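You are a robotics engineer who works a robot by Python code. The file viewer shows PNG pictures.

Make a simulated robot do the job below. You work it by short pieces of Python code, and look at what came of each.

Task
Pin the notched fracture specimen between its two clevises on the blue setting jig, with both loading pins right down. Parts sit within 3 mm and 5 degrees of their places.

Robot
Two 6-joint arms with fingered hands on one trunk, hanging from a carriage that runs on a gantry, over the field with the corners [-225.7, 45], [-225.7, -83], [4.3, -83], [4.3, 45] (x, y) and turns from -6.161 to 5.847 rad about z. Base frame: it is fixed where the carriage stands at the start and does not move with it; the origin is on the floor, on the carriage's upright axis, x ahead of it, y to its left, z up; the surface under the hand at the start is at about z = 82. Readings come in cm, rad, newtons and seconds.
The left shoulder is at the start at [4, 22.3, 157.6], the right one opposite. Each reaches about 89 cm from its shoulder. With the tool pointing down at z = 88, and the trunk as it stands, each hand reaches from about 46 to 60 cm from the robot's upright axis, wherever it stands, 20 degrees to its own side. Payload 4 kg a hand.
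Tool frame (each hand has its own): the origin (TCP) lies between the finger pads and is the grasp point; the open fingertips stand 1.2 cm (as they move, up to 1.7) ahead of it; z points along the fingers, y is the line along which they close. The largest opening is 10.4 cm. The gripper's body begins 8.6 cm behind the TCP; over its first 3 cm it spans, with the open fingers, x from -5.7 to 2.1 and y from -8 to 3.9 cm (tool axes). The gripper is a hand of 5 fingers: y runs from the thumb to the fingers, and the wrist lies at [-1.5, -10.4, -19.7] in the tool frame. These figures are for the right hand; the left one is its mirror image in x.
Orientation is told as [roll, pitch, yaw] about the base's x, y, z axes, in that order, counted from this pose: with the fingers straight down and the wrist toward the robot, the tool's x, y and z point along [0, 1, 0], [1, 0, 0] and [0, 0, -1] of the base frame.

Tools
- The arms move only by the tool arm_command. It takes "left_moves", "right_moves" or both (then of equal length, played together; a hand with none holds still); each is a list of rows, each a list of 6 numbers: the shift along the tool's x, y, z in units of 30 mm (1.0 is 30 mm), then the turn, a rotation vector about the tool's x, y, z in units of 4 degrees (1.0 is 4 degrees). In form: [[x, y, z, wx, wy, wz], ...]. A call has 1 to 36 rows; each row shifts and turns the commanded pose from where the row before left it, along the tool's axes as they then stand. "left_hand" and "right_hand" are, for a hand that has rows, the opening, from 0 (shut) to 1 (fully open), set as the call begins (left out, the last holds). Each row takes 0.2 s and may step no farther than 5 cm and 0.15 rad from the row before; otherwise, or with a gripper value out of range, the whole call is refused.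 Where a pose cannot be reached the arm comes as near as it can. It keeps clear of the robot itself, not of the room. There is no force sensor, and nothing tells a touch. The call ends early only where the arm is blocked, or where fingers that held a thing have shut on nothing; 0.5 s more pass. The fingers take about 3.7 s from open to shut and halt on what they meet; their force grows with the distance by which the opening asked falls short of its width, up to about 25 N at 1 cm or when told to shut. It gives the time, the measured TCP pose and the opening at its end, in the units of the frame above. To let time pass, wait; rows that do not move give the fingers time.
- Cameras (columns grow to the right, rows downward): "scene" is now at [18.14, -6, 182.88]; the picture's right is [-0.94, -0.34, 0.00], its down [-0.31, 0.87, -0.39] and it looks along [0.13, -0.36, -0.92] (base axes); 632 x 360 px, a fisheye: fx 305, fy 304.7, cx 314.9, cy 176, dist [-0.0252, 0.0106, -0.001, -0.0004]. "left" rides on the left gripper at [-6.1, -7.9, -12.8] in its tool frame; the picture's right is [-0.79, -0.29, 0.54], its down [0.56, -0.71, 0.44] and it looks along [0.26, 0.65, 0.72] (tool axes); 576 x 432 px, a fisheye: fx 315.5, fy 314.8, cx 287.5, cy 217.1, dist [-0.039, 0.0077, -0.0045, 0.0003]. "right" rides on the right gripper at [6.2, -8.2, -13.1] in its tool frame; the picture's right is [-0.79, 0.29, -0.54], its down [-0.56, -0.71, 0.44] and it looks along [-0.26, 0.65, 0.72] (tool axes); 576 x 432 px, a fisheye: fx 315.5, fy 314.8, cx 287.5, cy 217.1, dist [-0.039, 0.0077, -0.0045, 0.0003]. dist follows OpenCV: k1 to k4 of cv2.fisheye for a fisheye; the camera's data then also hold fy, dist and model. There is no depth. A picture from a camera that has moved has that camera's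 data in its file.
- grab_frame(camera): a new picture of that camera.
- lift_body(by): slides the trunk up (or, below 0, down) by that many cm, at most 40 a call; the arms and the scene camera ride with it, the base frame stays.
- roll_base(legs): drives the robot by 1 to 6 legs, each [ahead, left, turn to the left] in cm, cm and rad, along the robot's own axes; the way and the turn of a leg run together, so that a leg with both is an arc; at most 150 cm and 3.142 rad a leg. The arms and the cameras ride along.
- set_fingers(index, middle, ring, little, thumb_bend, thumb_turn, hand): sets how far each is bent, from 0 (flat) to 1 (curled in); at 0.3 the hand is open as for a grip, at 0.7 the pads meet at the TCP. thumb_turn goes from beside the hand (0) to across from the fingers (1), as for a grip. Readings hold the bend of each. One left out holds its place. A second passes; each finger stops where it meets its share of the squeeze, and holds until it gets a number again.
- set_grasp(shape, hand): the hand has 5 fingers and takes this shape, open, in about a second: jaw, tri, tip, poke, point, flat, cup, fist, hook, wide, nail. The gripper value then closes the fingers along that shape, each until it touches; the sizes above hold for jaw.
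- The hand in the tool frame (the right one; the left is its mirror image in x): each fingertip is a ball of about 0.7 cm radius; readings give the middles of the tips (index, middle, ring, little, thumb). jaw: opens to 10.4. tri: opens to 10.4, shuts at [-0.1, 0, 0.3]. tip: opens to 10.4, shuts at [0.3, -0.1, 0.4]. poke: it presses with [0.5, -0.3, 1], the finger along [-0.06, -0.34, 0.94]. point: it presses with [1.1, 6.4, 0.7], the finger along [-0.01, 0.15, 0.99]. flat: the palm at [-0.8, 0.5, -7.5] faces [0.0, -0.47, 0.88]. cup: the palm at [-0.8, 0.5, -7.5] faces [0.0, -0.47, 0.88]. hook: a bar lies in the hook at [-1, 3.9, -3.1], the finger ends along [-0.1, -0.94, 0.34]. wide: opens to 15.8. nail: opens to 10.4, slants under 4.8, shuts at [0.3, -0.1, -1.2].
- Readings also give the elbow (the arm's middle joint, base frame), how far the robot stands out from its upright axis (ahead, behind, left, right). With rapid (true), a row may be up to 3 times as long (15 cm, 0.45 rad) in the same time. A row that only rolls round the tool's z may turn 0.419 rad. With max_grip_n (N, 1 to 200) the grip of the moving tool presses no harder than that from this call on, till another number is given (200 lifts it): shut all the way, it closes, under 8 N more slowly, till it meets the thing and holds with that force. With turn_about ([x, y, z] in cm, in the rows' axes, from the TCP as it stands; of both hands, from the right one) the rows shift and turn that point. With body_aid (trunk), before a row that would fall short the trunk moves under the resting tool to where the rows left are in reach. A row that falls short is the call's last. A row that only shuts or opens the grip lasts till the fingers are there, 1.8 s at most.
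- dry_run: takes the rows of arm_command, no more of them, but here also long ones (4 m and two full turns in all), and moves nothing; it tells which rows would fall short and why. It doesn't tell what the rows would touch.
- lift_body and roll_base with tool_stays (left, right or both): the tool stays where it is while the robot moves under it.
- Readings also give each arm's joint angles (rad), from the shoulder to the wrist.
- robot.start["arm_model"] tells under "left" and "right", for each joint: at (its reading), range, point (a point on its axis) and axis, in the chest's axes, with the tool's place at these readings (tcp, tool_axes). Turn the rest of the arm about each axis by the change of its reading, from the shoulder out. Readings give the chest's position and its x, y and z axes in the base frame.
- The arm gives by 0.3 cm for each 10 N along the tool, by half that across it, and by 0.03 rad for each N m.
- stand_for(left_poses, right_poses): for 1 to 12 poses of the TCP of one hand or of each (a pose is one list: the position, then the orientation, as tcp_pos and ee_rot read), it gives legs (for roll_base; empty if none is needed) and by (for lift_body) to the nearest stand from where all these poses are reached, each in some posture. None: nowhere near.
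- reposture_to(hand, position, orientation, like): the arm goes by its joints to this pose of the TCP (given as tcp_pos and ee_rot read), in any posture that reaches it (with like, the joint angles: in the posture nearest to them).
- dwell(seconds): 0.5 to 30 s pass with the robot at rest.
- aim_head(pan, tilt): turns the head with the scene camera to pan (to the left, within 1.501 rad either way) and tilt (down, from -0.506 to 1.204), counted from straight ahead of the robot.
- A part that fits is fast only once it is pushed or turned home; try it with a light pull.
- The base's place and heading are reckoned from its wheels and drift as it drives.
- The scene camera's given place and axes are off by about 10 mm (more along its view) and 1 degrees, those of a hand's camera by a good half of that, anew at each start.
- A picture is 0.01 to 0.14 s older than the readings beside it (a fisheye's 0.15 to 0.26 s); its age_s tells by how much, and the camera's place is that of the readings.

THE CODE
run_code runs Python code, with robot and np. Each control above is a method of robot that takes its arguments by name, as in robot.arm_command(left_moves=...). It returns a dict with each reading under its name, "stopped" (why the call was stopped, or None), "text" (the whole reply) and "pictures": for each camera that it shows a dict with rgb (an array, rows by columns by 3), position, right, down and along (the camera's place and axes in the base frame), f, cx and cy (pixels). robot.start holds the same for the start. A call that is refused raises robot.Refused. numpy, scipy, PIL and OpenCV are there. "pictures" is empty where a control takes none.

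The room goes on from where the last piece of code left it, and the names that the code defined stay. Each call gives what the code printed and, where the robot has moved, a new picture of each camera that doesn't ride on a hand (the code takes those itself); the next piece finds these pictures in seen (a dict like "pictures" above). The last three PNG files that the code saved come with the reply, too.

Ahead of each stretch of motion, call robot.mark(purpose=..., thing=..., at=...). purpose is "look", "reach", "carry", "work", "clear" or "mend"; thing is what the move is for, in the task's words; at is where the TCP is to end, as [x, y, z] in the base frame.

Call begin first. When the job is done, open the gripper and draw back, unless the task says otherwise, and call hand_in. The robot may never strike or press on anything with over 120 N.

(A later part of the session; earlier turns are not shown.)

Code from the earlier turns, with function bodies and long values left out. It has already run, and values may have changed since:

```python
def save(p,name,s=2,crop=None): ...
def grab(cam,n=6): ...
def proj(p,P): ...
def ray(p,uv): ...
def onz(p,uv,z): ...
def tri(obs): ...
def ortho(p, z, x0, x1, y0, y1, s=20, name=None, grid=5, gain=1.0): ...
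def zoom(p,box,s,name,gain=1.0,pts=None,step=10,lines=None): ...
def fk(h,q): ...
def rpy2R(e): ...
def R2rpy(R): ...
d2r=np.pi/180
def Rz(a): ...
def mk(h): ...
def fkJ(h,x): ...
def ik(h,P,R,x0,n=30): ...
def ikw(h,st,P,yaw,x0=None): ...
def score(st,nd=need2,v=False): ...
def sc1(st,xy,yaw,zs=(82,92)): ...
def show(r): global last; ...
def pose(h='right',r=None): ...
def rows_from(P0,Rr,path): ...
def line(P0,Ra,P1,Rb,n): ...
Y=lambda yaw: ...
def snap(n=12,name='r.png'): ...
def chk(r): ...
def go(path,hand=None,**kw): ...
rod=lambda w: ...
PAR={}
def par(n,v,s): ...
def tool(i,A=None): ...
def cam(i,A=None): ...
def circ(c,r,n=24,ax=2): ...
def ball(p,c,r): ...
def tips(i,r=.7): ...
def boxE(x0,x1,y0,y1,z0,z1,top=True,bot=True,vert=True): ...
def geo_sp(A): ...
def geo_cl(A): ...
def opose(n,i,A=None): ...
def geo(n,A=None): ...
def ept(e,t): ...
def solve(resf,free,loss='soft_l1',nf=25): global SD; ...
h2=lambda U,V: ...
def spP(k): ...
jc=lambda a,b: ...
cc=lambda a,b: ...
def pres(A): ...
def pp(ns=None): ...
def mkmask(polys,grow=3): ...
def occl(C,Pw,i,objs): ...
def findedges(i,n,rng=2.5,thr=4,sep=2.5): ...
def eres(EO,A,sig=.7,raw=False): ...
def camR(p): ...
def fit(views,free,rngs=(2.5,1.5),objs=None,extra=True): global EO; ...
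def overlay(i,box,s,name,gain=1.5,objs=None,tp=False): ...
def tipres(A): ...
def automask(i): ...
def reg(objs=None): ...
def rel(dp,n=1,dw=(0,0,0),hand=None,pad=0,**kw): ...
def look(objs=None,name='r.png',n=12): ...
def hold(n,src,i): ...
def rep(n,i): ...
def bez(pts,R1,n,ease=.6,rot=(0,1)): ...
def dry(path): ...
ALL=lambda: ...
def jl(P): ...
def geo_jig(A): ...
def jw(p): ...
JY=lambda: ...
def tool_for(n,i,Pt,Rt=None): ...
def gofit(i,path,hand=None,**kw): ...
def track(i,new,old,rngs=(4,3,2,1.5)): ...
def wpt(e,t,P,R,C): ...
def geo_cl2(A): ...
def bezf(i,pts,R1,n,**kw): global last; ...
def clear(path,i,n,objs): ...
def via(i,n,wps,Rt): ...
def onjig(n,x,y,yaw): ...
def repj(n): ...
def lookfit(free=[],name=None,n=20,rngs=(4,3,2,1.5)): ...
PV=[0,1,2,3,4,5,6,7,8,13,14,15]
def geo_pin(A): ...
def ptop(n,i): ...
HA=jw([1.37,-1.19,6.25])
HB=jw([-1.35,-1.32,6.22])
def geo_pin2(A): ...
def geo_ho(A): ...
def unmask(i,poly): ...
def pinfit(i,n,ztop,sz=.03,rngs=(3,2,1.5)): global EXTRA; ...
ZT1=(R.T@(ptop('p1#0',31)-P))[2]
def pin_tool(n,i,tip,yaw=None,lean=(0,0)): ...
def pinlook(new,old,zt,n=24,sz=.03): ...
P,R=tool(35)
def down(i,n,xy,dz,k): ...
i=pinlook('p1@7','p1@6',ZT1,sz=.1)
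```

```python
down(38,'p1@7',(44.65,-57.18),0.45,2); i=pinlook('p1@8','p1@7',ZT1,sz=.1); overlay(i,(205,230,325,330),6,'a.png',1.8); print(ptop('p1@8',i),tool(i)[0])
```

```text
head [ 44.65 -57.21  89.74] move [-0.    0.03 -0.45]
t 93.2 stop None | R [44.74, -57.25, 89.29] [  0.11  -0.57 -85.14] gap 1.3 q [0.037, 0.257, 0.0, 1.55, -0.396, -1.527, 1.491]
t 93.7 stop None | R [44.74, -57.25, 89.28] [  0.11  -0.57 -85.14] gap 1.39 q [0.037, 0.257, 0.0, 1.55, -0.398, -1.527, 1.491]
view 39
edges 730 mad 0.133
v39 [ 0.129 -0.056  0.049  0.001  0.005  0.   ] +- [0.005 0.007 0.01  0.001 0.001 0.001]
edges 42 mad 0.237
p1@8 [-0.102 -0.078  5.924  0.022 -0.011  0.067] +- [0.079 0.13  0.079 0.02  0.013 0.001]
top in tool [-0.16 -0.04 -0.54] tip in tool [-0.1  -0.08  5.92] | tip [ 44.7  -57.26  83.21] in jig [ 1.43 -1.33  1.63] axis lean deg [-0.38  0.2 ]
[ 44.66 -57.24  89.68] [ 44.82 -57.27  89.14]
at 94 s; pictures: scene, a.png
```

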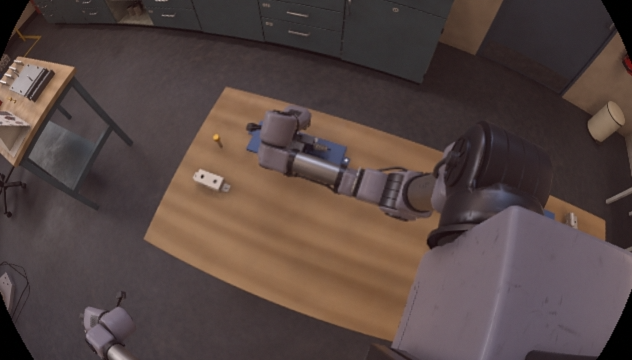

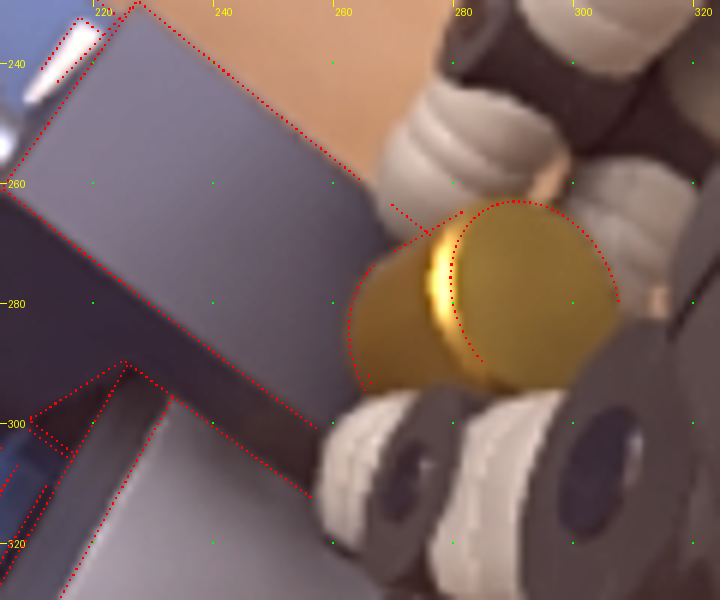

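```python
robot.mark(purpose='clear',thing='first loading pin',at=[44.8,-57.2,93])
rel([0,0,.35],hand=.36,pad=2)
par('p1#1',[44.65,-57.16,83.1,0,0,0],[.1,.1,.5,.005,.005,1e-4]); OBJ=['ho','jig','sp#1','A#1','B#1','p2','p1#1']
i=lookfit(n=24); PM2=[(240,275),(262,262),(280,256),(295,258),(311,272),(310,286),(300,294),(295,303),(262,304),(245,308)]; unmask(i,PM2)
fit([i],['p1#1'],(5,3,2,1.5),objs=['p1#1'],extra=False); pp(); print(ptop('p1#1',i))
overlay(i,(205,230,325,330),9,'a.png',1.8)
```

```text
t 94.8 stop None | R [44.7, -57.19, 88.88] [  0.17  -0.4  -85.14] gap 3.48 q [0.035, 0.255, 0.0, 1.548, -0.394, -1.525, 1.491]
  chest [3.26, -9.81, 140.59] err [-0.04  0.06 -0.75]
t 95.3 stop None | R [44.67, -57.19, 88.86] [  0.11  -0.29 -85.03] gap 3.93 q [0.035, 0.255, 0.0, 1.548, -0.394, -1.525, 1.492]
view 40
edges 769 mad 0.186
edges 737 mad 0.173
v40 [ 0.093 -0.114 -0.042 -0.001  0.002 -0.001] +- [0.005 0.007 0.01  0.001 0.001 0.001]
edges 61 mad 0.273
p1#1 [ 44.691 -57.121  83.017   0.001  -0.     -0.   ] +- [0.037 0.05  0.074 0.005 0.005 0.   ]
[ 44.69 -57.13  89.48]
at 95 s; pictures: scene, a.png
```

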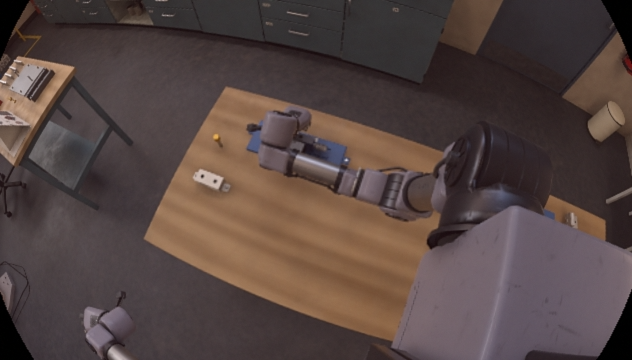

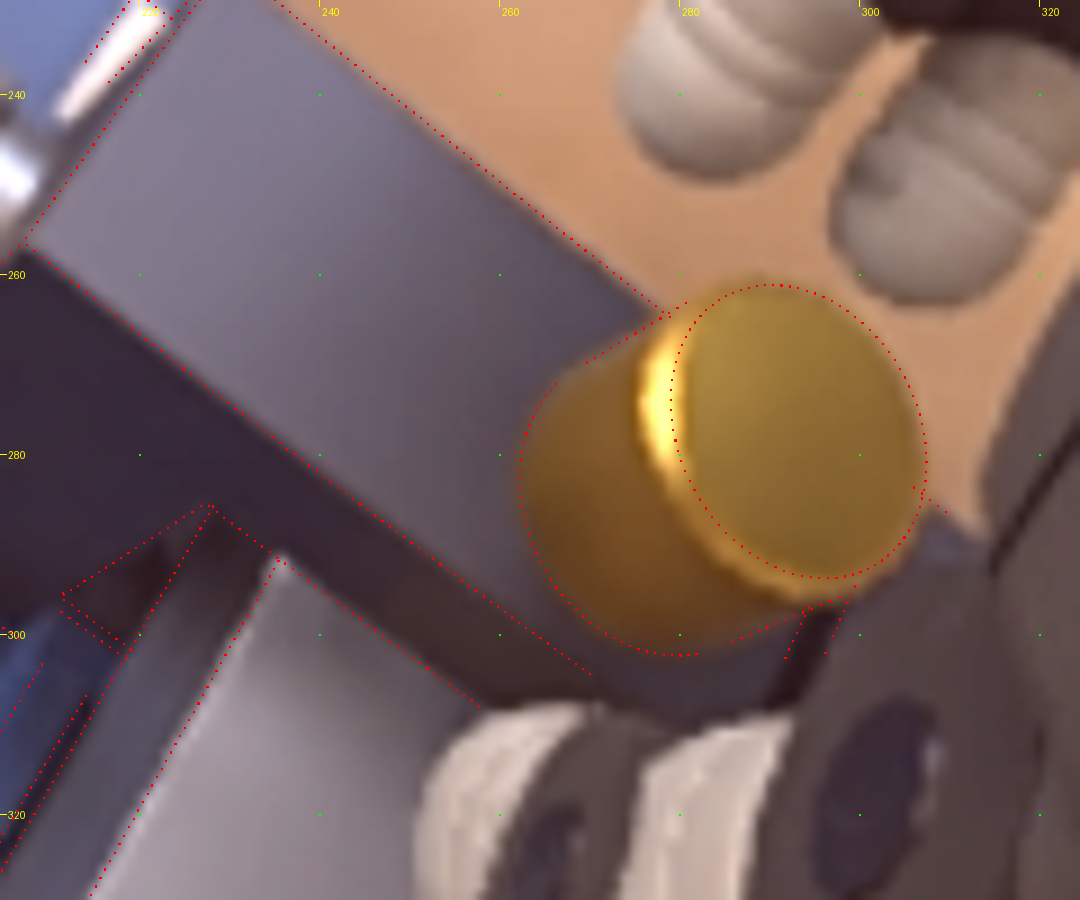

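```python
robot.mark(purpose='reach',thing='second loading pin',at=[67.25,-48.8,87.8])
path=bezf(40,[[44.75,-57.25,94.5],[46,-57,95],[64,-50,95],[67.2,-48.8,91.3]],Y(-45),12,rot=(.2,1))
if dry(path):
    gofit(40,path); i=lookfit(name='r.png',rngs=(6,5,4,3,2,1.5)); print(tool(i)[0])
    fit(PV+[i],['p2'],(3,2,1.5),objs=['p2'],extra=False); pp()
    overlay(i,(195,250,305,345),9,'a.png',1.4)
```

```text
every row is in reach
t 98.2 stop None | R [66.96, -48.7, 91.61] [  0.17  -0.17 -45.09] gap 3.87 q [0.555, 0.086, 0.0, 0.958, -0.412, -1.056, 0.881]
t 98.7 stop None | R [66.95, -48.7, 91.62] [  0.29  -0.23 -45.15] gap 3.87 q [0.555, 0.086, 0.0, 0.962, -0.412, -1.056, 0.883]
view 41
edges 285 mad 0.188
edges 279 mad 0.163
v41 [ 0.141 -0.195  0.044 -0.001  0.003 -0.003] +- [0.018 0.019 0.021 0.002 0.002 0.001]
[ 67.04 -48.85  91.61]
edges 491 mad 0.169
p2 [ 67.193 -48.857   0.   ] +- [0.009 0.007 0.   ]
at 99 s; pictures: scene, r.png, a.png
```

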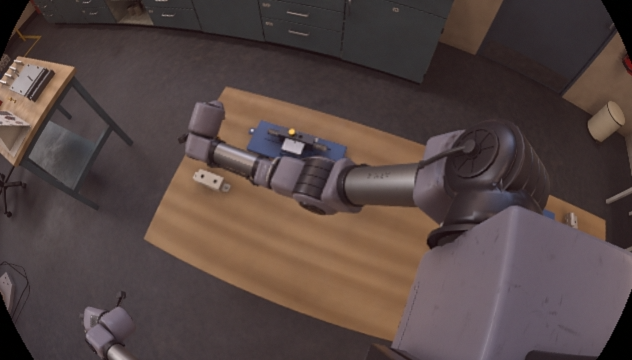

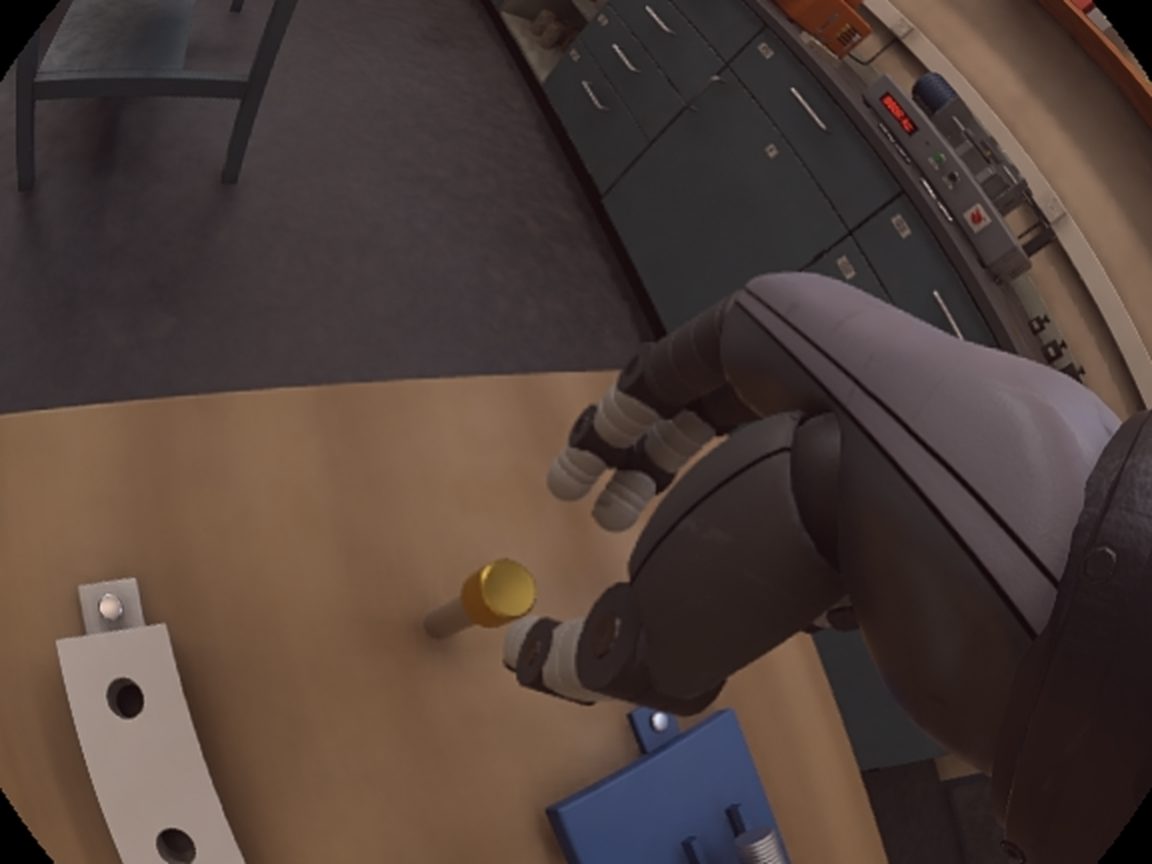

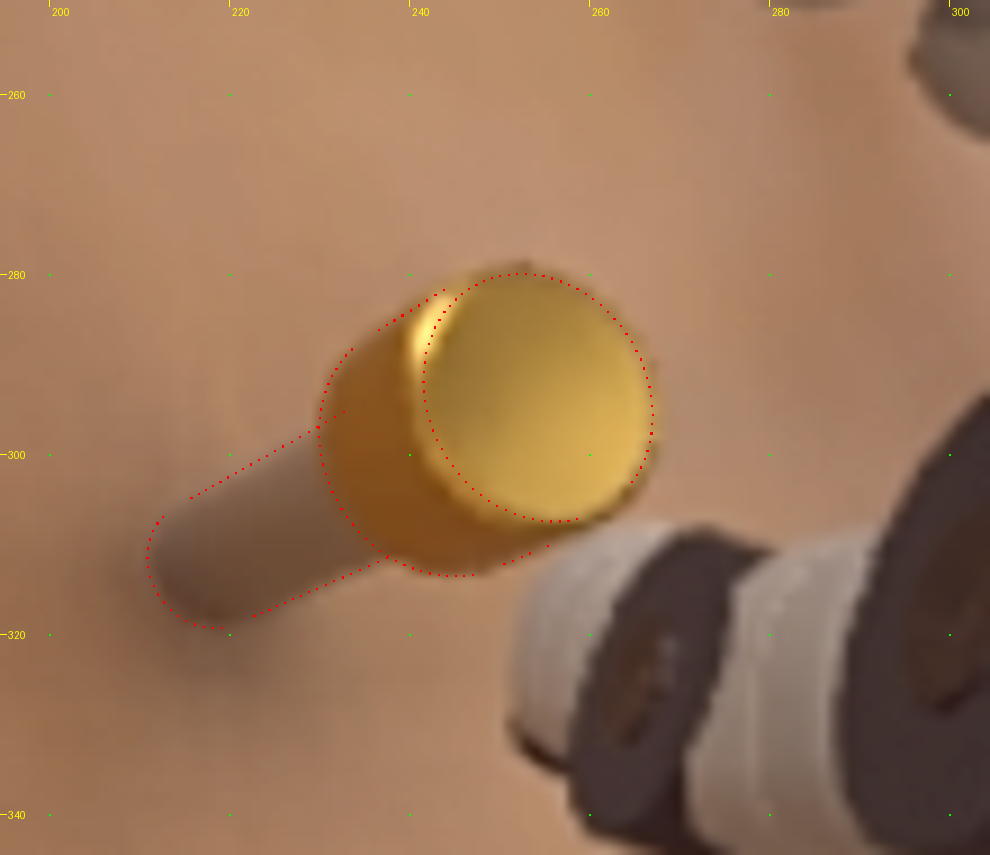

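```python
Rt=Y(-45); Pt=ptop('p2',41)-Rt@[-.15,.06,-.32]
gofit(41,line(*tool(41),Pt,Rt,6),hand=.31); i=lookfit(); unmask(i,PM2); fit([i],['v%d'%i],(2,1.5),extra=False); P,R=tool(i); print(R.T@(ptop('p2',i)-P),R2rpy(R)/d2r,last['right_fingertips'])
overlay(i,(210,215,330,345),7,'a.png',1.4,tp=True)
```

```text
t 100.4 stop None | R [67.31, -48.55, 87.61] [  0.23  -0.29 -44.81] gap 3.21 q [0.592, 0.08, 0.0, 0.761, -0.459, -0.906, 0.956]
t 100.9 stop None | R [67.29, -48.58, 87.61] [  0.23  -0.29 -44.81] gap 3.21 q [0.592, 0.082, 0.0, 0.763, -0.459, -0.906, 0.956]
view 42
edges 261 mad 0.152
edges 259 mad 0.156
v42 [ 0.185 -0.188  0.033 -0.004  0.006 -0.002] +- [0.01  0.012 0.016 0.002 0.002 0.001]
edges 269 mad 0.148
[-0.19 -0.11 -0.42] [ -0.07  -0.27 -44.87] [[0.8, 2.31, 0.54], [-0.9, 2.32, 0.44], [-2.62, -0.7, -5.56], [-4.2, -0.88, -6.2], [0.01, -2.42, 0.31]]
at 101 s; pictures: scene, a.png
```

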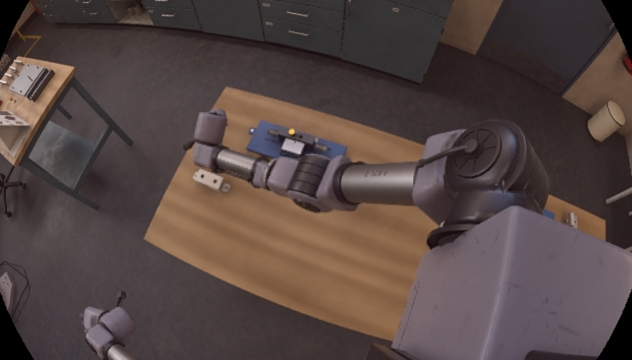

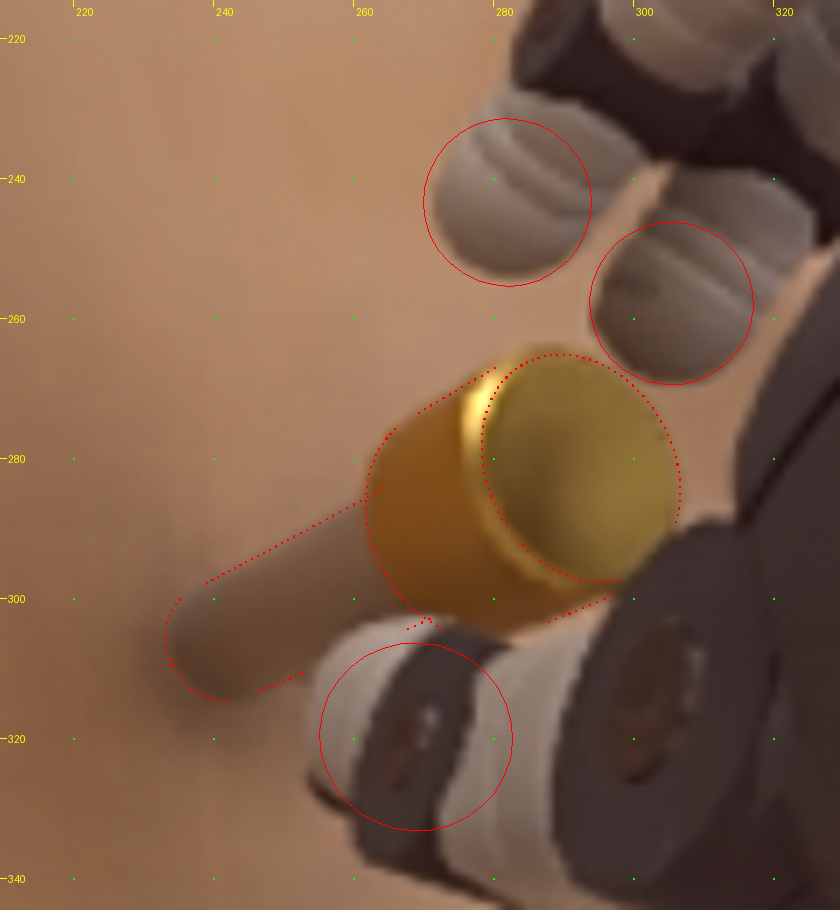

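```python
P,R=tool(42); path=line(P,R,P+R@[-.04,-.16,-.1],R,1); path+=[path[-1]]*7
gofit(42,path,hand=0,max_grip_n=7)
hold('p2@0','p2',42); PAR['p2@0'][:3]+=[.04,.16,.1]; OBJ=['ho','jig','sp#1','A#1','B#1','p1#1']
i=pinlook('p2@1','p2@0',-.32,sz=.1); print(last['right_fingertips'],tool(i)[0]); overlay(i,(210,230,330,335),7,'a.png',1.4)
```

```text
t 102.9 stop None | R [67.33, -48.52, 87.84] [  0.23  -0.29 -44.81] gap 1.35 q [0.588, 0.08, 0.0, 0.771, -0.459, -0.911, 0.955]
t 103.4 stop None | R [67.33, -48.52, 87.84] [  0.23  -0.29 -44.81] gap 1.34 q [0.588, 0.08, 0.0, 0.771, -0.459, -0.911, 0.955]
view 43
edges 201 mad 0.109
v43 [ 0.086 -0.178  0.067 -0.001  0.001 -0.005] +- [0.018 0.016 0.034 0.002 0.003 0.001]
edges 70 mad 0.165
p2@1 [-0.32  -0.025  6.166  0.042 -0.012  0.   ] +- [0.029 0.036 0.071 0.005 0.004 0.001]
top in tool [-0.25  0.28 -0.29] tip in tool [-0.32 -0.03  6.17] | tip [ 67.13 -48.96  81.6 ] in jig [23.78  7.2   0.02] axis lean deg [ 2.05 -1.35]
[[0.73, 1.26, 0.46], [-1.04, 1.19, 0.46], [-2.69, -0.51, -6.45], [-4.31, -0.73, -7.06], [0.01, -1.58, 0.32]] [ 67.35 -48.74  87.77]
at 103 s; pictures: scene, a.png
```

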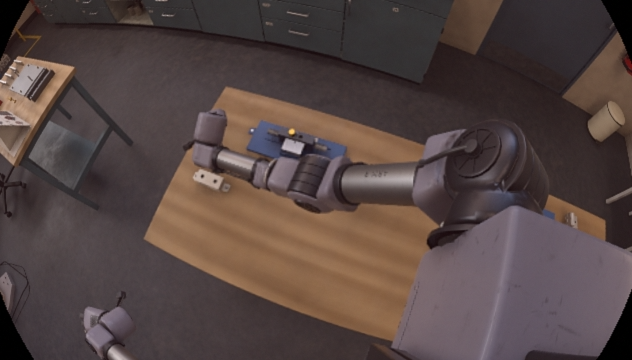

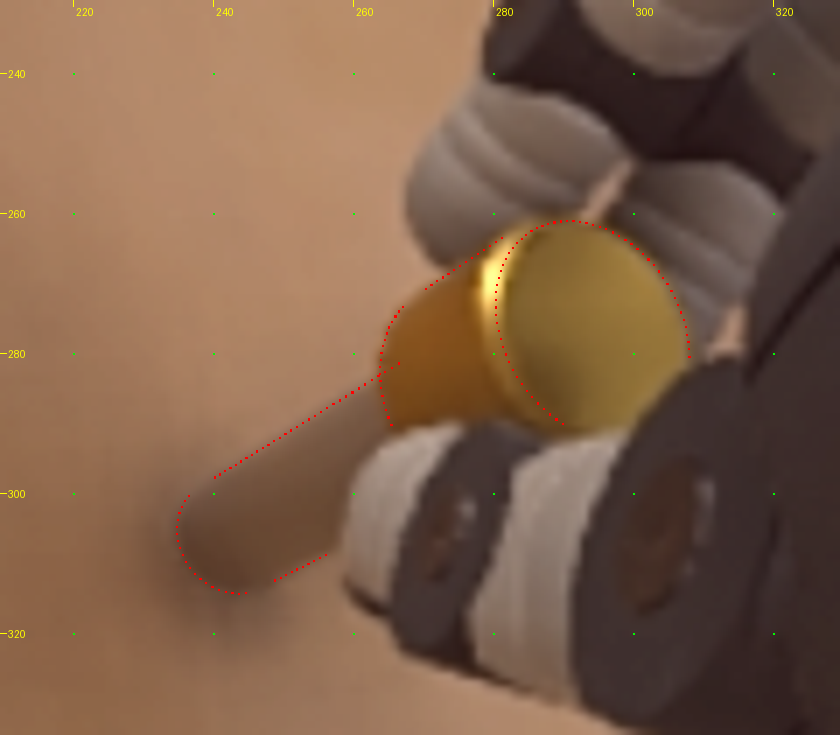

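```python
ZT2=-.29
robot.mark(purpose='carry',thing='second loading pin',at=(HB+[0,0,1.3]).tolist())
Pt,Rt=pin_tool('p2@1',43,HB+[0,0,.9],-87); P,R=tool(43)
path=bezf(43,[P+[0,0,8],P+[-3,0,12],[48,-51,97],Pt+[0,2,2.5],Pt],Rt,17,rot=(.15,.9)); cl=clear(path,43,'p2@1',['sp#1','A#1','B#1','p1#1','jig']); print(cl,Pt)
if dry(path) and min(cl[:-2])>1.2:
    gofit(43,path); i=pinlook('p2@2','p2@1',ZT2); overlay(i,(195,240,325,350),8,'a.png',1.8); print(jl(HB))
```

```text
[8.3, 8.3, 8.4, 8.5, 8.4, 8.2, 8.2, 8.5, 7.6, 6.2, 4.8, 4.0, 2.5, 1.5, 1.1, 1.1, 1.1] [ 42.16 -56.95  94.87]
every row is in reach
at 103 s; pictures: scene
```

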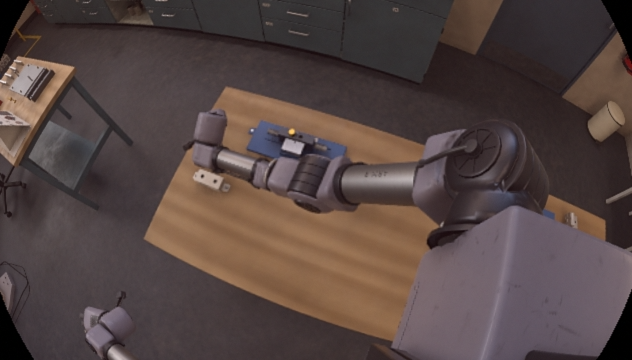

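```python
path=bezf(43,[P+[0,0,8],P+[-3,0,12],[47,-50,97.5],Pt+[-1,3,3],Pt],Rt,17,rot=(.15,.9)); cl=clear(path,43,'p2@1',['sp#1','A#1','B#1','p1#1','jig']); print(cl,Pt)
if dry(path) and min(cl[:-2])>1.2:
    gofit(43,path); i=pinlook('p2@2','p2@1',ZT2); overlay(i,(195,240,325,350),8,'a.png',1.8); print(jl(HB))
```

```text
[8.3, 8.3, 8.4, 8.5, 8.4, 8.2, 8.3, 8.7, 8.0, 6.5, 5.3, 4.3, 3.0, 2.1, 1.7, 1.4, 1.1] [ 42.16 -56.95  94.87]
every row is in reach
t 107.3 stop None | R [42.28, -57.01, 94.84] [  0.4   -2.46 -86.75] gap 1.5 q [-0.026, 0.29, 0.0, 1.784, -0.403, -1.702, 1.466]
t 107.8 stop None | R [42.29, -57.0, 94.84] [  0.46  -2.46 -86.52] gap 1.5 q [-0.026, 0.288, 0.0, 1.784, -0.403, -1.7, 1.464]
view 44
edges 710 mad 0.153
v44 [ 0.101 -0.07   0.009  0.002  0.005 -0.002] +- [0.01  0.013 0.014 0.001 0.001 0.001]
edges 72 mad 0.295
p2@2 [-0.328 -0.042  6.173  0.045 -0.006  0.   ] +- [0.023 0.027 0.029 0.005 0.004 0.001]
top in tool [-0.29  0.28 -0.29] tip in tool [-0.33 -0.04  6.17] | tip [ 42.02 -57.14  88.57] in jig [-1.25 -1.23  6.99] axis lean deg [ 0.13 -0.49]
[-1.35 -1.32  6.22]
at 108 s; pictures: scene, a.png
```

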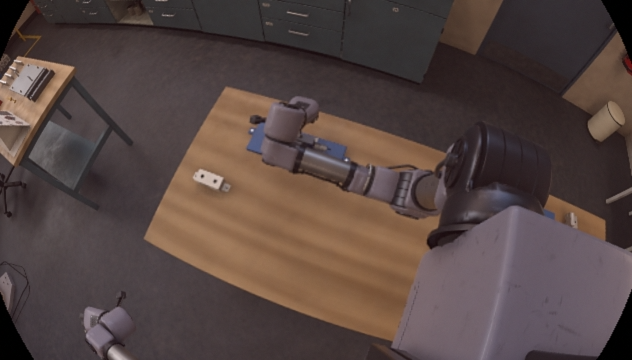

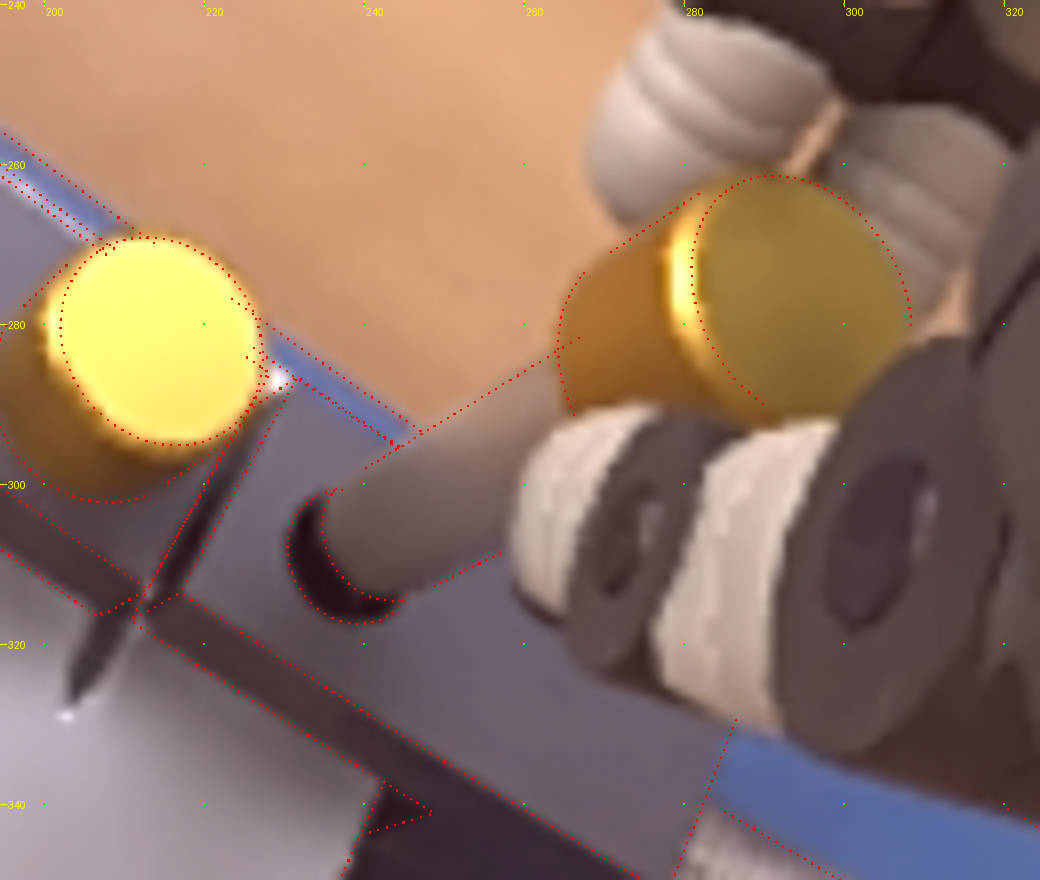

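```python
Pt,Rt=pin_tool('p2@2',44,HB+[0,0,.25])
gofit(44,line(*tool(44),Pt,Rt,2)); i=pinlook('p2@3','p2@2',ZT2); e=opose('p2@3',i)[0]-HB; print(e)
if np.hypot(*e[:2])<.12:
    robot.mark(purpose='work',thing='second loading pin',at=(HB+[.28,.28,1.35]).tolist())
    P,R=tool(i); Pm=P-[e[0],e[1],.1]; gofit(i,line(P,R,Pm,R,1)+line(Pm,R,Pm+[0,0,-.9],R,3)); i=pinlook('p2@4','p2@3',ZT2,sz=.1); print(ptop('p2@4',i),HB)
overlay(i,(195,240,325,350),8,'a.png',1.8)
```

```text
t 108.6 stop None | R [42.06, -56.82, 94.27] [  0.63  -3.04 -86.52] gap 1.5 q [-0.035, 0.279, 0.0, 1.772, -0.419, -1.681, 1.473]
t 109.1 stop None | R [42.07, -56.8, 94.29] [  0.63  -3.04 -86.52] gap 1.5 q [-0.035, 0.279, 0.0, 1.772, -0.419, -1.681, 1.473]
view 45
edges 735 mad 0.126
v45 [ 0.143 -0.039 -0.15   0.001  0.006  0.001] +- [0.01  0.013 0.013 0.001 0.001 0.001]
edges 72 mad 0.213
p2@3 [-0.189 -0.191  6.155  0.066  0.015  0.   ] +- [0.022 0.024 0.028 0.004 0.004 0.001]
top in tool [-0.3   0.26 -0.29] tip in tool [-0.19 -0.19  6.16] | tip [ 42.05 -56.98  88.06] in jig [-1.22 -1.08  6.47] axis lean deg [-1.21 -1.19]
[0.13 0.24 0.25]
at 109 s; pictures: scene, a.png
```

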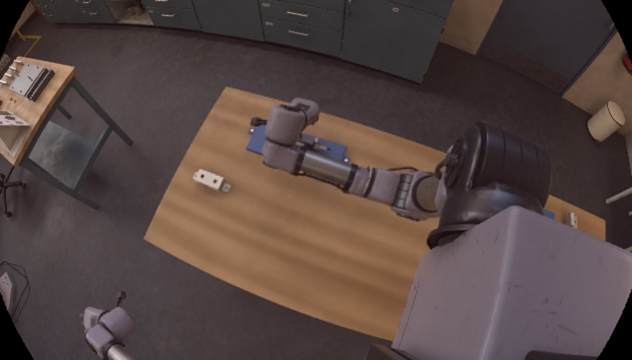

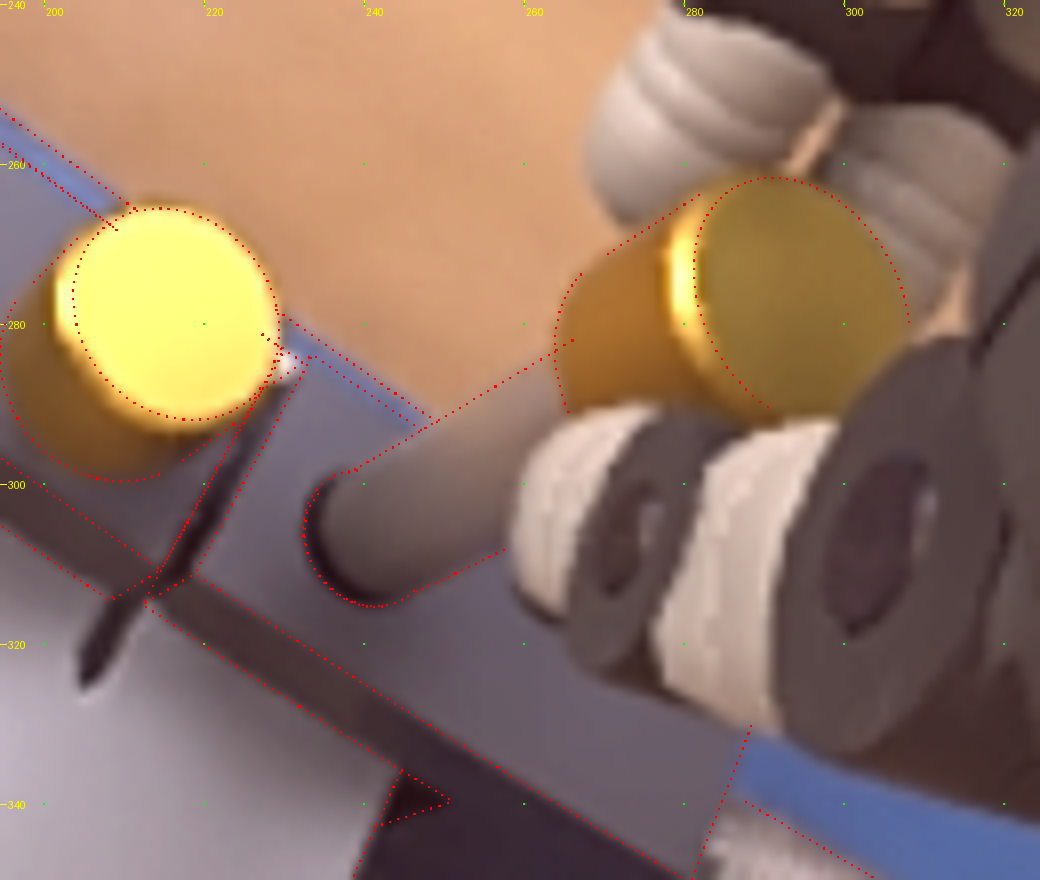

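```python
PAR['p2@3']=PAR['p2@2'].copy(); print(opose('p2@3',45)[0]-HB)
pinfit(45,'p2@3',ZT2,rngs=(1,1)); print(opose('p2@3',45)[0]-HB)
overlay(45,(215,280,275,325),16,'a.png',2)
```

```text
[0.   0.09 0.24]
edges 69 mad 0.293
p2@3 [-0.325 -0.034  6.172  0.044 -0.006  0.   ] +- [0.021 0.028 0.029 0.005 0.004 0.001]
top in tool [-0.29  0.28 -0.29] tip in tool [-0.33 -0.03  6.17] | tip [ 41.93 -57.15  88.05] in jig [-1.35 -1.24  6.46] axis lean deg [-0.07  0.15]
[0.01 0.08 0.24]
at 109 s; pictures: a.png
```

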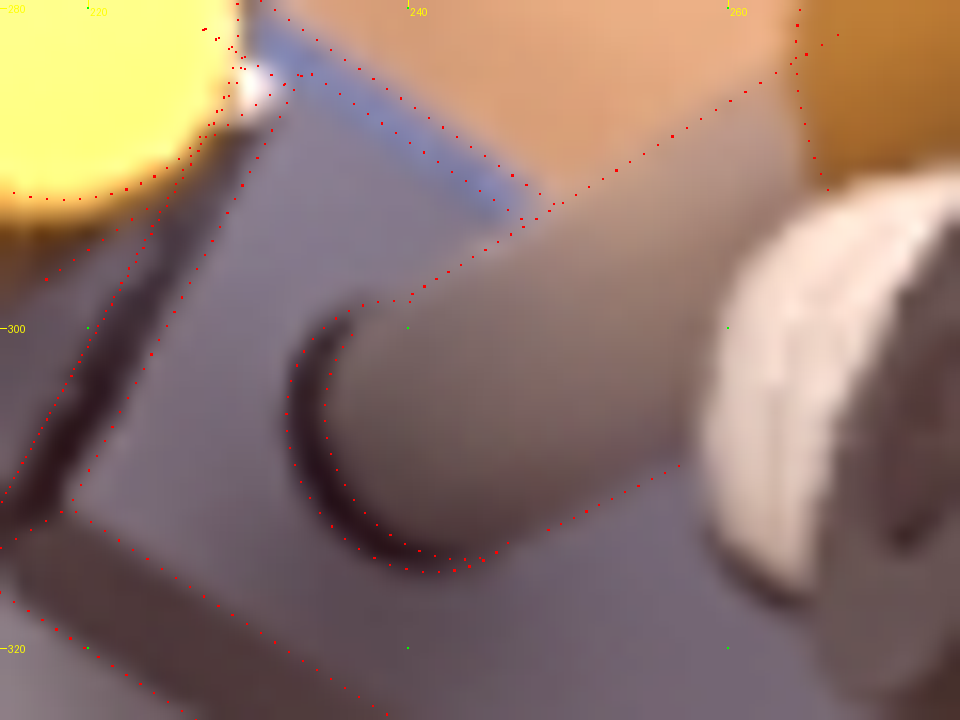

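```python
robot.mark(purpose='work',thing='second loading pin',at=(HB+[.28,.28,1.35]).tolist())
P,R=tool(45); Pm=P+[0,-.06,-.15]; gofit(45,line(P,R,Pm,R,1)+line(Pm,R,Pm+[0,0,-.9],R,3)); i=pinlook('p2@4','p2@3',ZT2,sz=.1); print(ptop('p2@4',i),HB)
overlay(i,(195,240,325,350),7,'a.png',1.8)
```

```text
t 110.2 stop None | R [42.02, -56.92, 93.04] [  0.63  -3.04 -86.52] gap 1.5 q [-0.042, 0.276, 0.0, 1.742, -0.422, -1.648, 1.489]
t 110.7 stop None | R [42.03, -56.92, 93.06] [  0.63  -3.04 -86.52] gap 1.5 q [-0.042, 0.276, 0.0, 1.744, -0.422, -1.648, 1.491]
view 46
edges 727 mad 0.137
v46 [ 0.167  0.081 -0.027  0.001  0.005  0.001] +- [0.008 0.011 0.013 0.001 0.001 0.001]
edges 50 mad 0.207
p2@4 [-0.267 -0.17   6.15   0.066  0.001  0.   ] +- [0.064 0.099 0.08  0.014 0.009 0.001]
top in tool [-0.28  0.29 -0.3 ] tip in tool [-0.27 -0.17  6.15] | tip [ 41.86 -57.12  86.91] in jig [-1.41 -1.21  5.33] axis lean deg [-0.42 -1.15]
[ 41.82 -57.25  93.38] [ 41.92 -57.23  87.81]
at 111 s; pictures: scene, a.png
```

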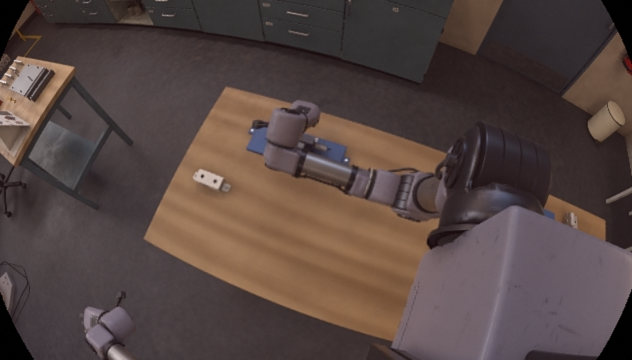

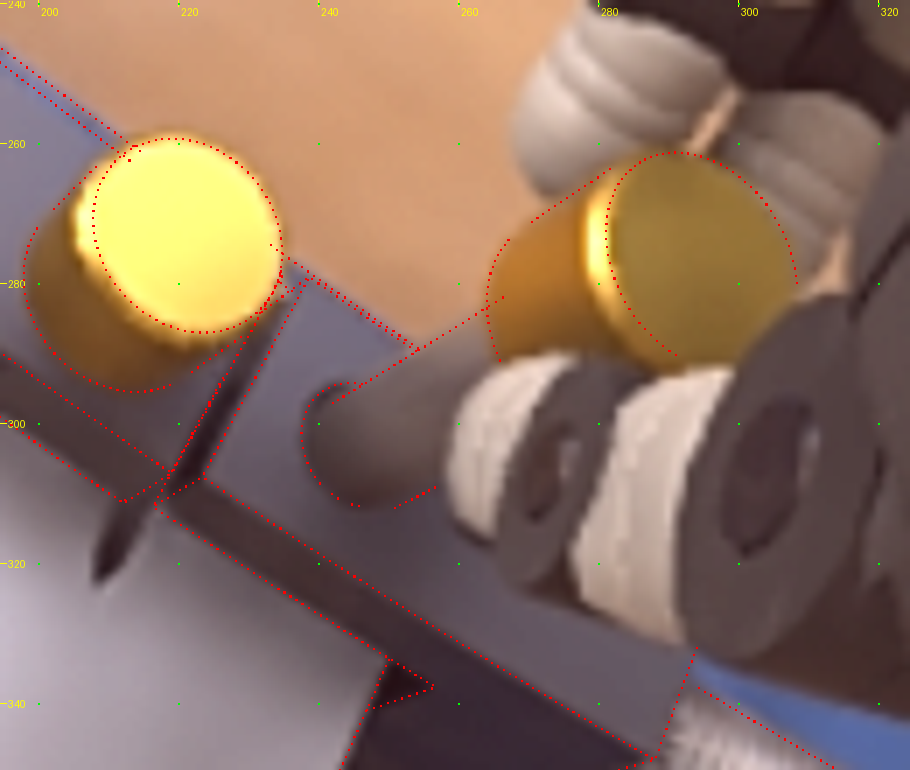

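```python
down(46,'p2@4',(41.92,-57.21),1.8,6); i=pinlook('p2@5','p2@4',ZT2,sz=.1); t_=ptop('p2@5',i); print(t_)
if abs(t_[2]-91.58)<.25 and np.hypot(t_[0]-41.92,t_[1]+57.21)<.25:
    down(i,'p2@5',(41.92,-57.21),t_[2]-89.45,7); i=pinlook('p2@6','p2@5',ZT2,sz=.1); print(ptop('p2@6',i))
overlay(i,(195,200,325,330),7,'a.png',1.8)
```

```text
head [ 41.82 -57.25  93.38] move [ 0.1   0.04 -1.8 ]
t 112.2 stop None | R [42.19, -57.06, 91.5] [  0.74  -2.98 -86.63] gap 1.5 q [-0.044, 0.262, 0.0, 1.691, -0.436, -1.6, 1.51]
t 112.7 stop None | R [42.19, -57.05, 91.48] [  0.69  -2.98 -86.63] gap 1.5 q [-0.044, 0.262, 0.0, 1.691, -0.436, -1.599, 1.51]
view 47
edges 824 mad 0.144
v47 [ 0.139 -0.065  0.014  0.     0.006  0.001] +- [0.006 0.009 0.011 0.001 0.001 0.001]
edges 46 mad 0.22
p2@5 [-0.178 -0.04   6.164  0.043  0.016  0.   ] +- [0.068 0.101 0.079 0.013 0.01  0.001]
top in tool [-0.29  0.27 -0.3 ] tip in tool [-0.18 -0.04  6.16] | tip [ 42.05 -57.24  85.23] in jig [-1.22 -1.33  3.65] axis lean deg [-1.37  0.19]
[ 41.9  -57.22  91.7 ]
head [ 41.9  -57.22  91.7 ] move [ 0.02  0.01 -2.25]
t 114.3 stop None | R [42.23, -57.03, 89.24] [  0.74  -3.04 -86.63] gap 1.52 q [-0.045, 0.246, 0.0, 1.627, -0.452, -1.539, 1.538]
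t 114.8 stop None | R [42.23, -57.03, 89.24] [  0.63  -3.09 -86.63] gap 1.52 q [-0.045, 0.246, 0.0, 1.627, -0.454, -1.539, 1.538]
view 48
edges 751 mad 0.148
v48 [ 0.021  0.113 -0.061  0.     0.005 -0.   ] +- [0.004 0.007 0.01  0.001 0.001 0.001]
edges 43 mad 0.224
p2@6 [-0.258 -0.003  6.175  0.04   0.005  0.   ] +- [0.08  0.128 0.082 0.018 0.013 0.001]
top in tool [-0.3   0.28 -0.29] tip in tool [-0.26 -0.    6.18] | tip [ 41.99 -57.28  83.08] in jig [-1.29 -1.37  1.49] axis lean deg [-0.71  0.43]
[ 41.9  -57.23  89.54]
at 115 s; pictures: scene, a.png
```

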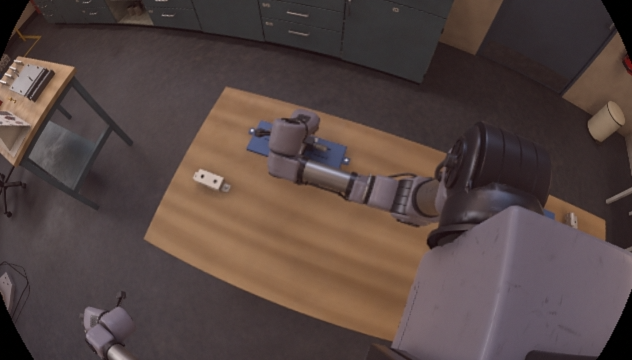

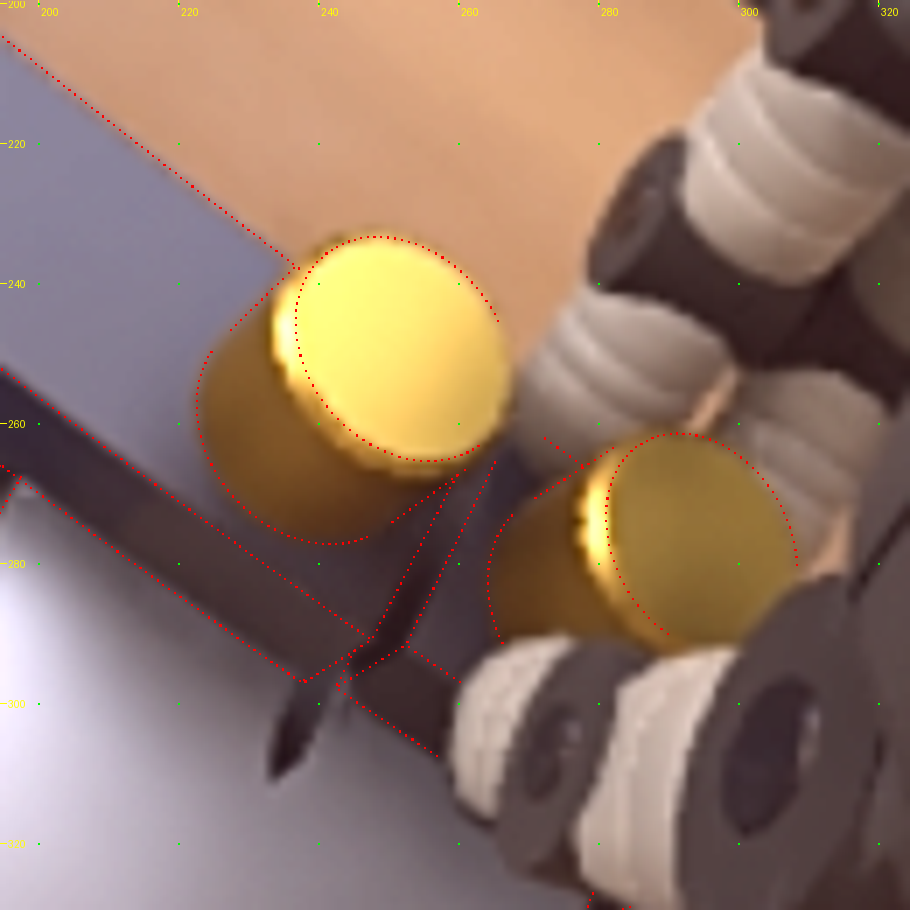

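```python
rel([0,0,-.25]); i=pinlook('p2@7','p2@6',ZT2,sz=.1); print(ptop('p2@7',i),tool(i)[0],tool(i-1)[0])
robot.mark(purpose='clear',thing='second loading pin',at=[36,-43,96])
rel([0,0,.3],hand=.36,pad=2)
par('p2#1',[41.92,-57.21,83.0,0,0,0],[.1,.1,.5,.005,.005,1e-4]); OBJ=['ho','jig','sp#1','A#1','B#1','p2#1','p1#1']
i=lookfit(n=24); unmask(i,PM2)
fit([i],['p2#1','p1#1'],(3,2,1.5),objs=['p2#1','p1#1'],extra=False); pp(); print(ptop('p1#1',i),ptop('p2#1',i))
overlay(i,(195,200,325,330),7,'a.png',1.8)
```

```text
t 115.2 stop None | R [42.24, -57.06, 89.19] [  0.74  -3.32 -86.75] gap 1.55 q [-0.044, 0.241, 0.0, 1.621, -0.461, -1.536, 1.539]
  chest [3.27, -9.88, 140.63] err [ 0.01 -0.03  0.2 ]
t 115.7 stop None | R [42.24, -57.06, 89.19] [  0.74  -3.32 -86.75] gap 1.53 q [-0.044, 0.241, 0.0, 1.621, -0.461, -1.536, 1.539]
view 49
edges 732 mad 0.157
v49 [ 0.054  0.026 -0.053  0.     0.004 -0.001] +- [0.004 0.007 0.01  0.001 0.001 0.001]
edges 45 mad 0.196
p2@7 [-0.273 -0.056  6.148  0.042  0.002  0.   ] +- [0.081 0.122 0.08  0.016 0.013 0.001]
top in tool [-0.3   0.24 -0.31] tip in tool [-0.27 -0.06  6.15] | tip [ 41.98 -57.28  83.06] in jig [-1.29 -1.37  1.47] axis lean deg [-0.57  0.62]
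[ 41.92 -57.21  89.53] [ 42.2  -56.97  89.2 ] [ 42.19 -56.94  89.25]
t 116.8 stop None | R [42.18, -56.88, 89.22] [  0.69  -3.04 -86.57] gap 2.9 q [-0.045, 0.243, 0.0, 1.623, -0.454, -1.536, 1.539]
  chest [3.29, -9.9, 140.68] err [-0.06  0.18 -0.27]
t 117.3 stop None | R [42.17, -56.91, 89.23] [  0.69  -3.04 -86.57] gap 3.93 q [-0.045, 0.243, 0.0, 1.623, -0.454, -1.536, 1.539]
view 50
edges 788 mad 0.192
edges 779 mad 0.177
v50 [ 0.076  0.039  0.041 -0.     0.004 -0.001] +- [0.004 0.007 0.01  0.001 0.001 0.001]
edges 99 mad 0.239
p2#1 [ 41.946 -57.181  82.972   0.001  -0.     -0.   ] +- [0.038 0.053 0.074 0.005 0.005 0.   ]
p1#1 [ 44.648 -57.215  82.872   0.002  -0.     -0.   ] +- [0.034 0.067 0.082 0.005 0.005 0.   ]
[ 44.65 -57.23  89.34] [ 41.95 -57.19  89.44]
at 117 s; pictures: scene, a.png
```

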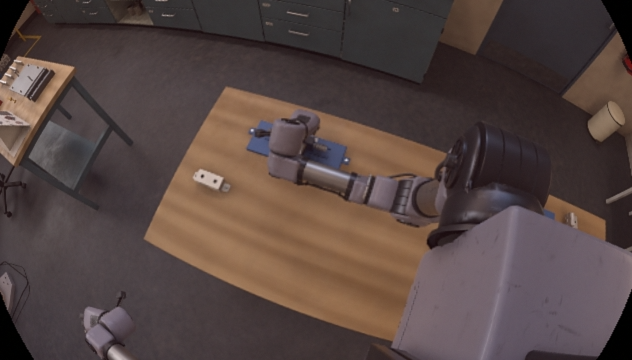

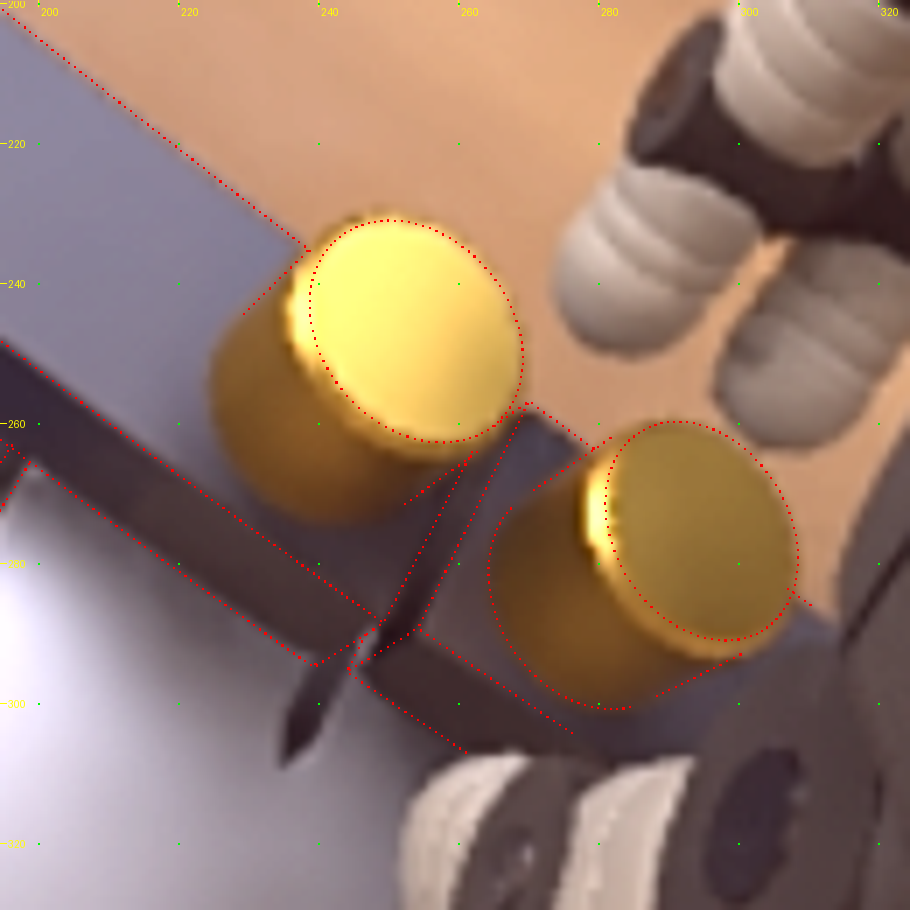

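```python
robot.mark(purpose='clear',thing='second loading pin',at=[34,-42,97])
P,R=tool(50); path=bezf(50,[P+[0,0,5],P+[0,1,7.5],[34,-42,97]],Y(-68),10,rot=(.2,1))
if dry(path):
    gofit(50,path,hand=1); i=lookfit(name='r.png',n=24)
    V=[44,45,46,47,50,i]
    for n in ('A#1','B#1','sp#1'): pass
    fit(V,['v%d'%k for k in V]+['sp#1','A#1','B#1','p1#1','p2#1'],(2,1.5),objs=['jig','sp#1','A#1','B#1','p1#1','p2#1'],extra=False)
    for n in ('sp#1','A#1','B#1','p1#1','p2#1'): repj(n)
    for p_,c in (('p1#1','A#1'),('p2#1','B#1')): print('head gap',ptop(p_,i)[2]-PAR['pind'][1]-PAR[c][2]-PAR['cld'][2])
    u,v=proj(cam(i),jw([0,0,4])).astype(int); zoom(cam(i),(u-85,max(0,v-70),u+85,v+70),7,'a.png',1.7,step=1000)
```

```text
right hand would fall short: row 10 (row 10: the arm would meet the robot's body; short by 0.8 cm and 0.017 rad; the last pose is in reach with the trunk moved by 5.0 cm; with body_aid the robot looks for a place from which the rows are in reach)
at 117 s; pictures: scene
```

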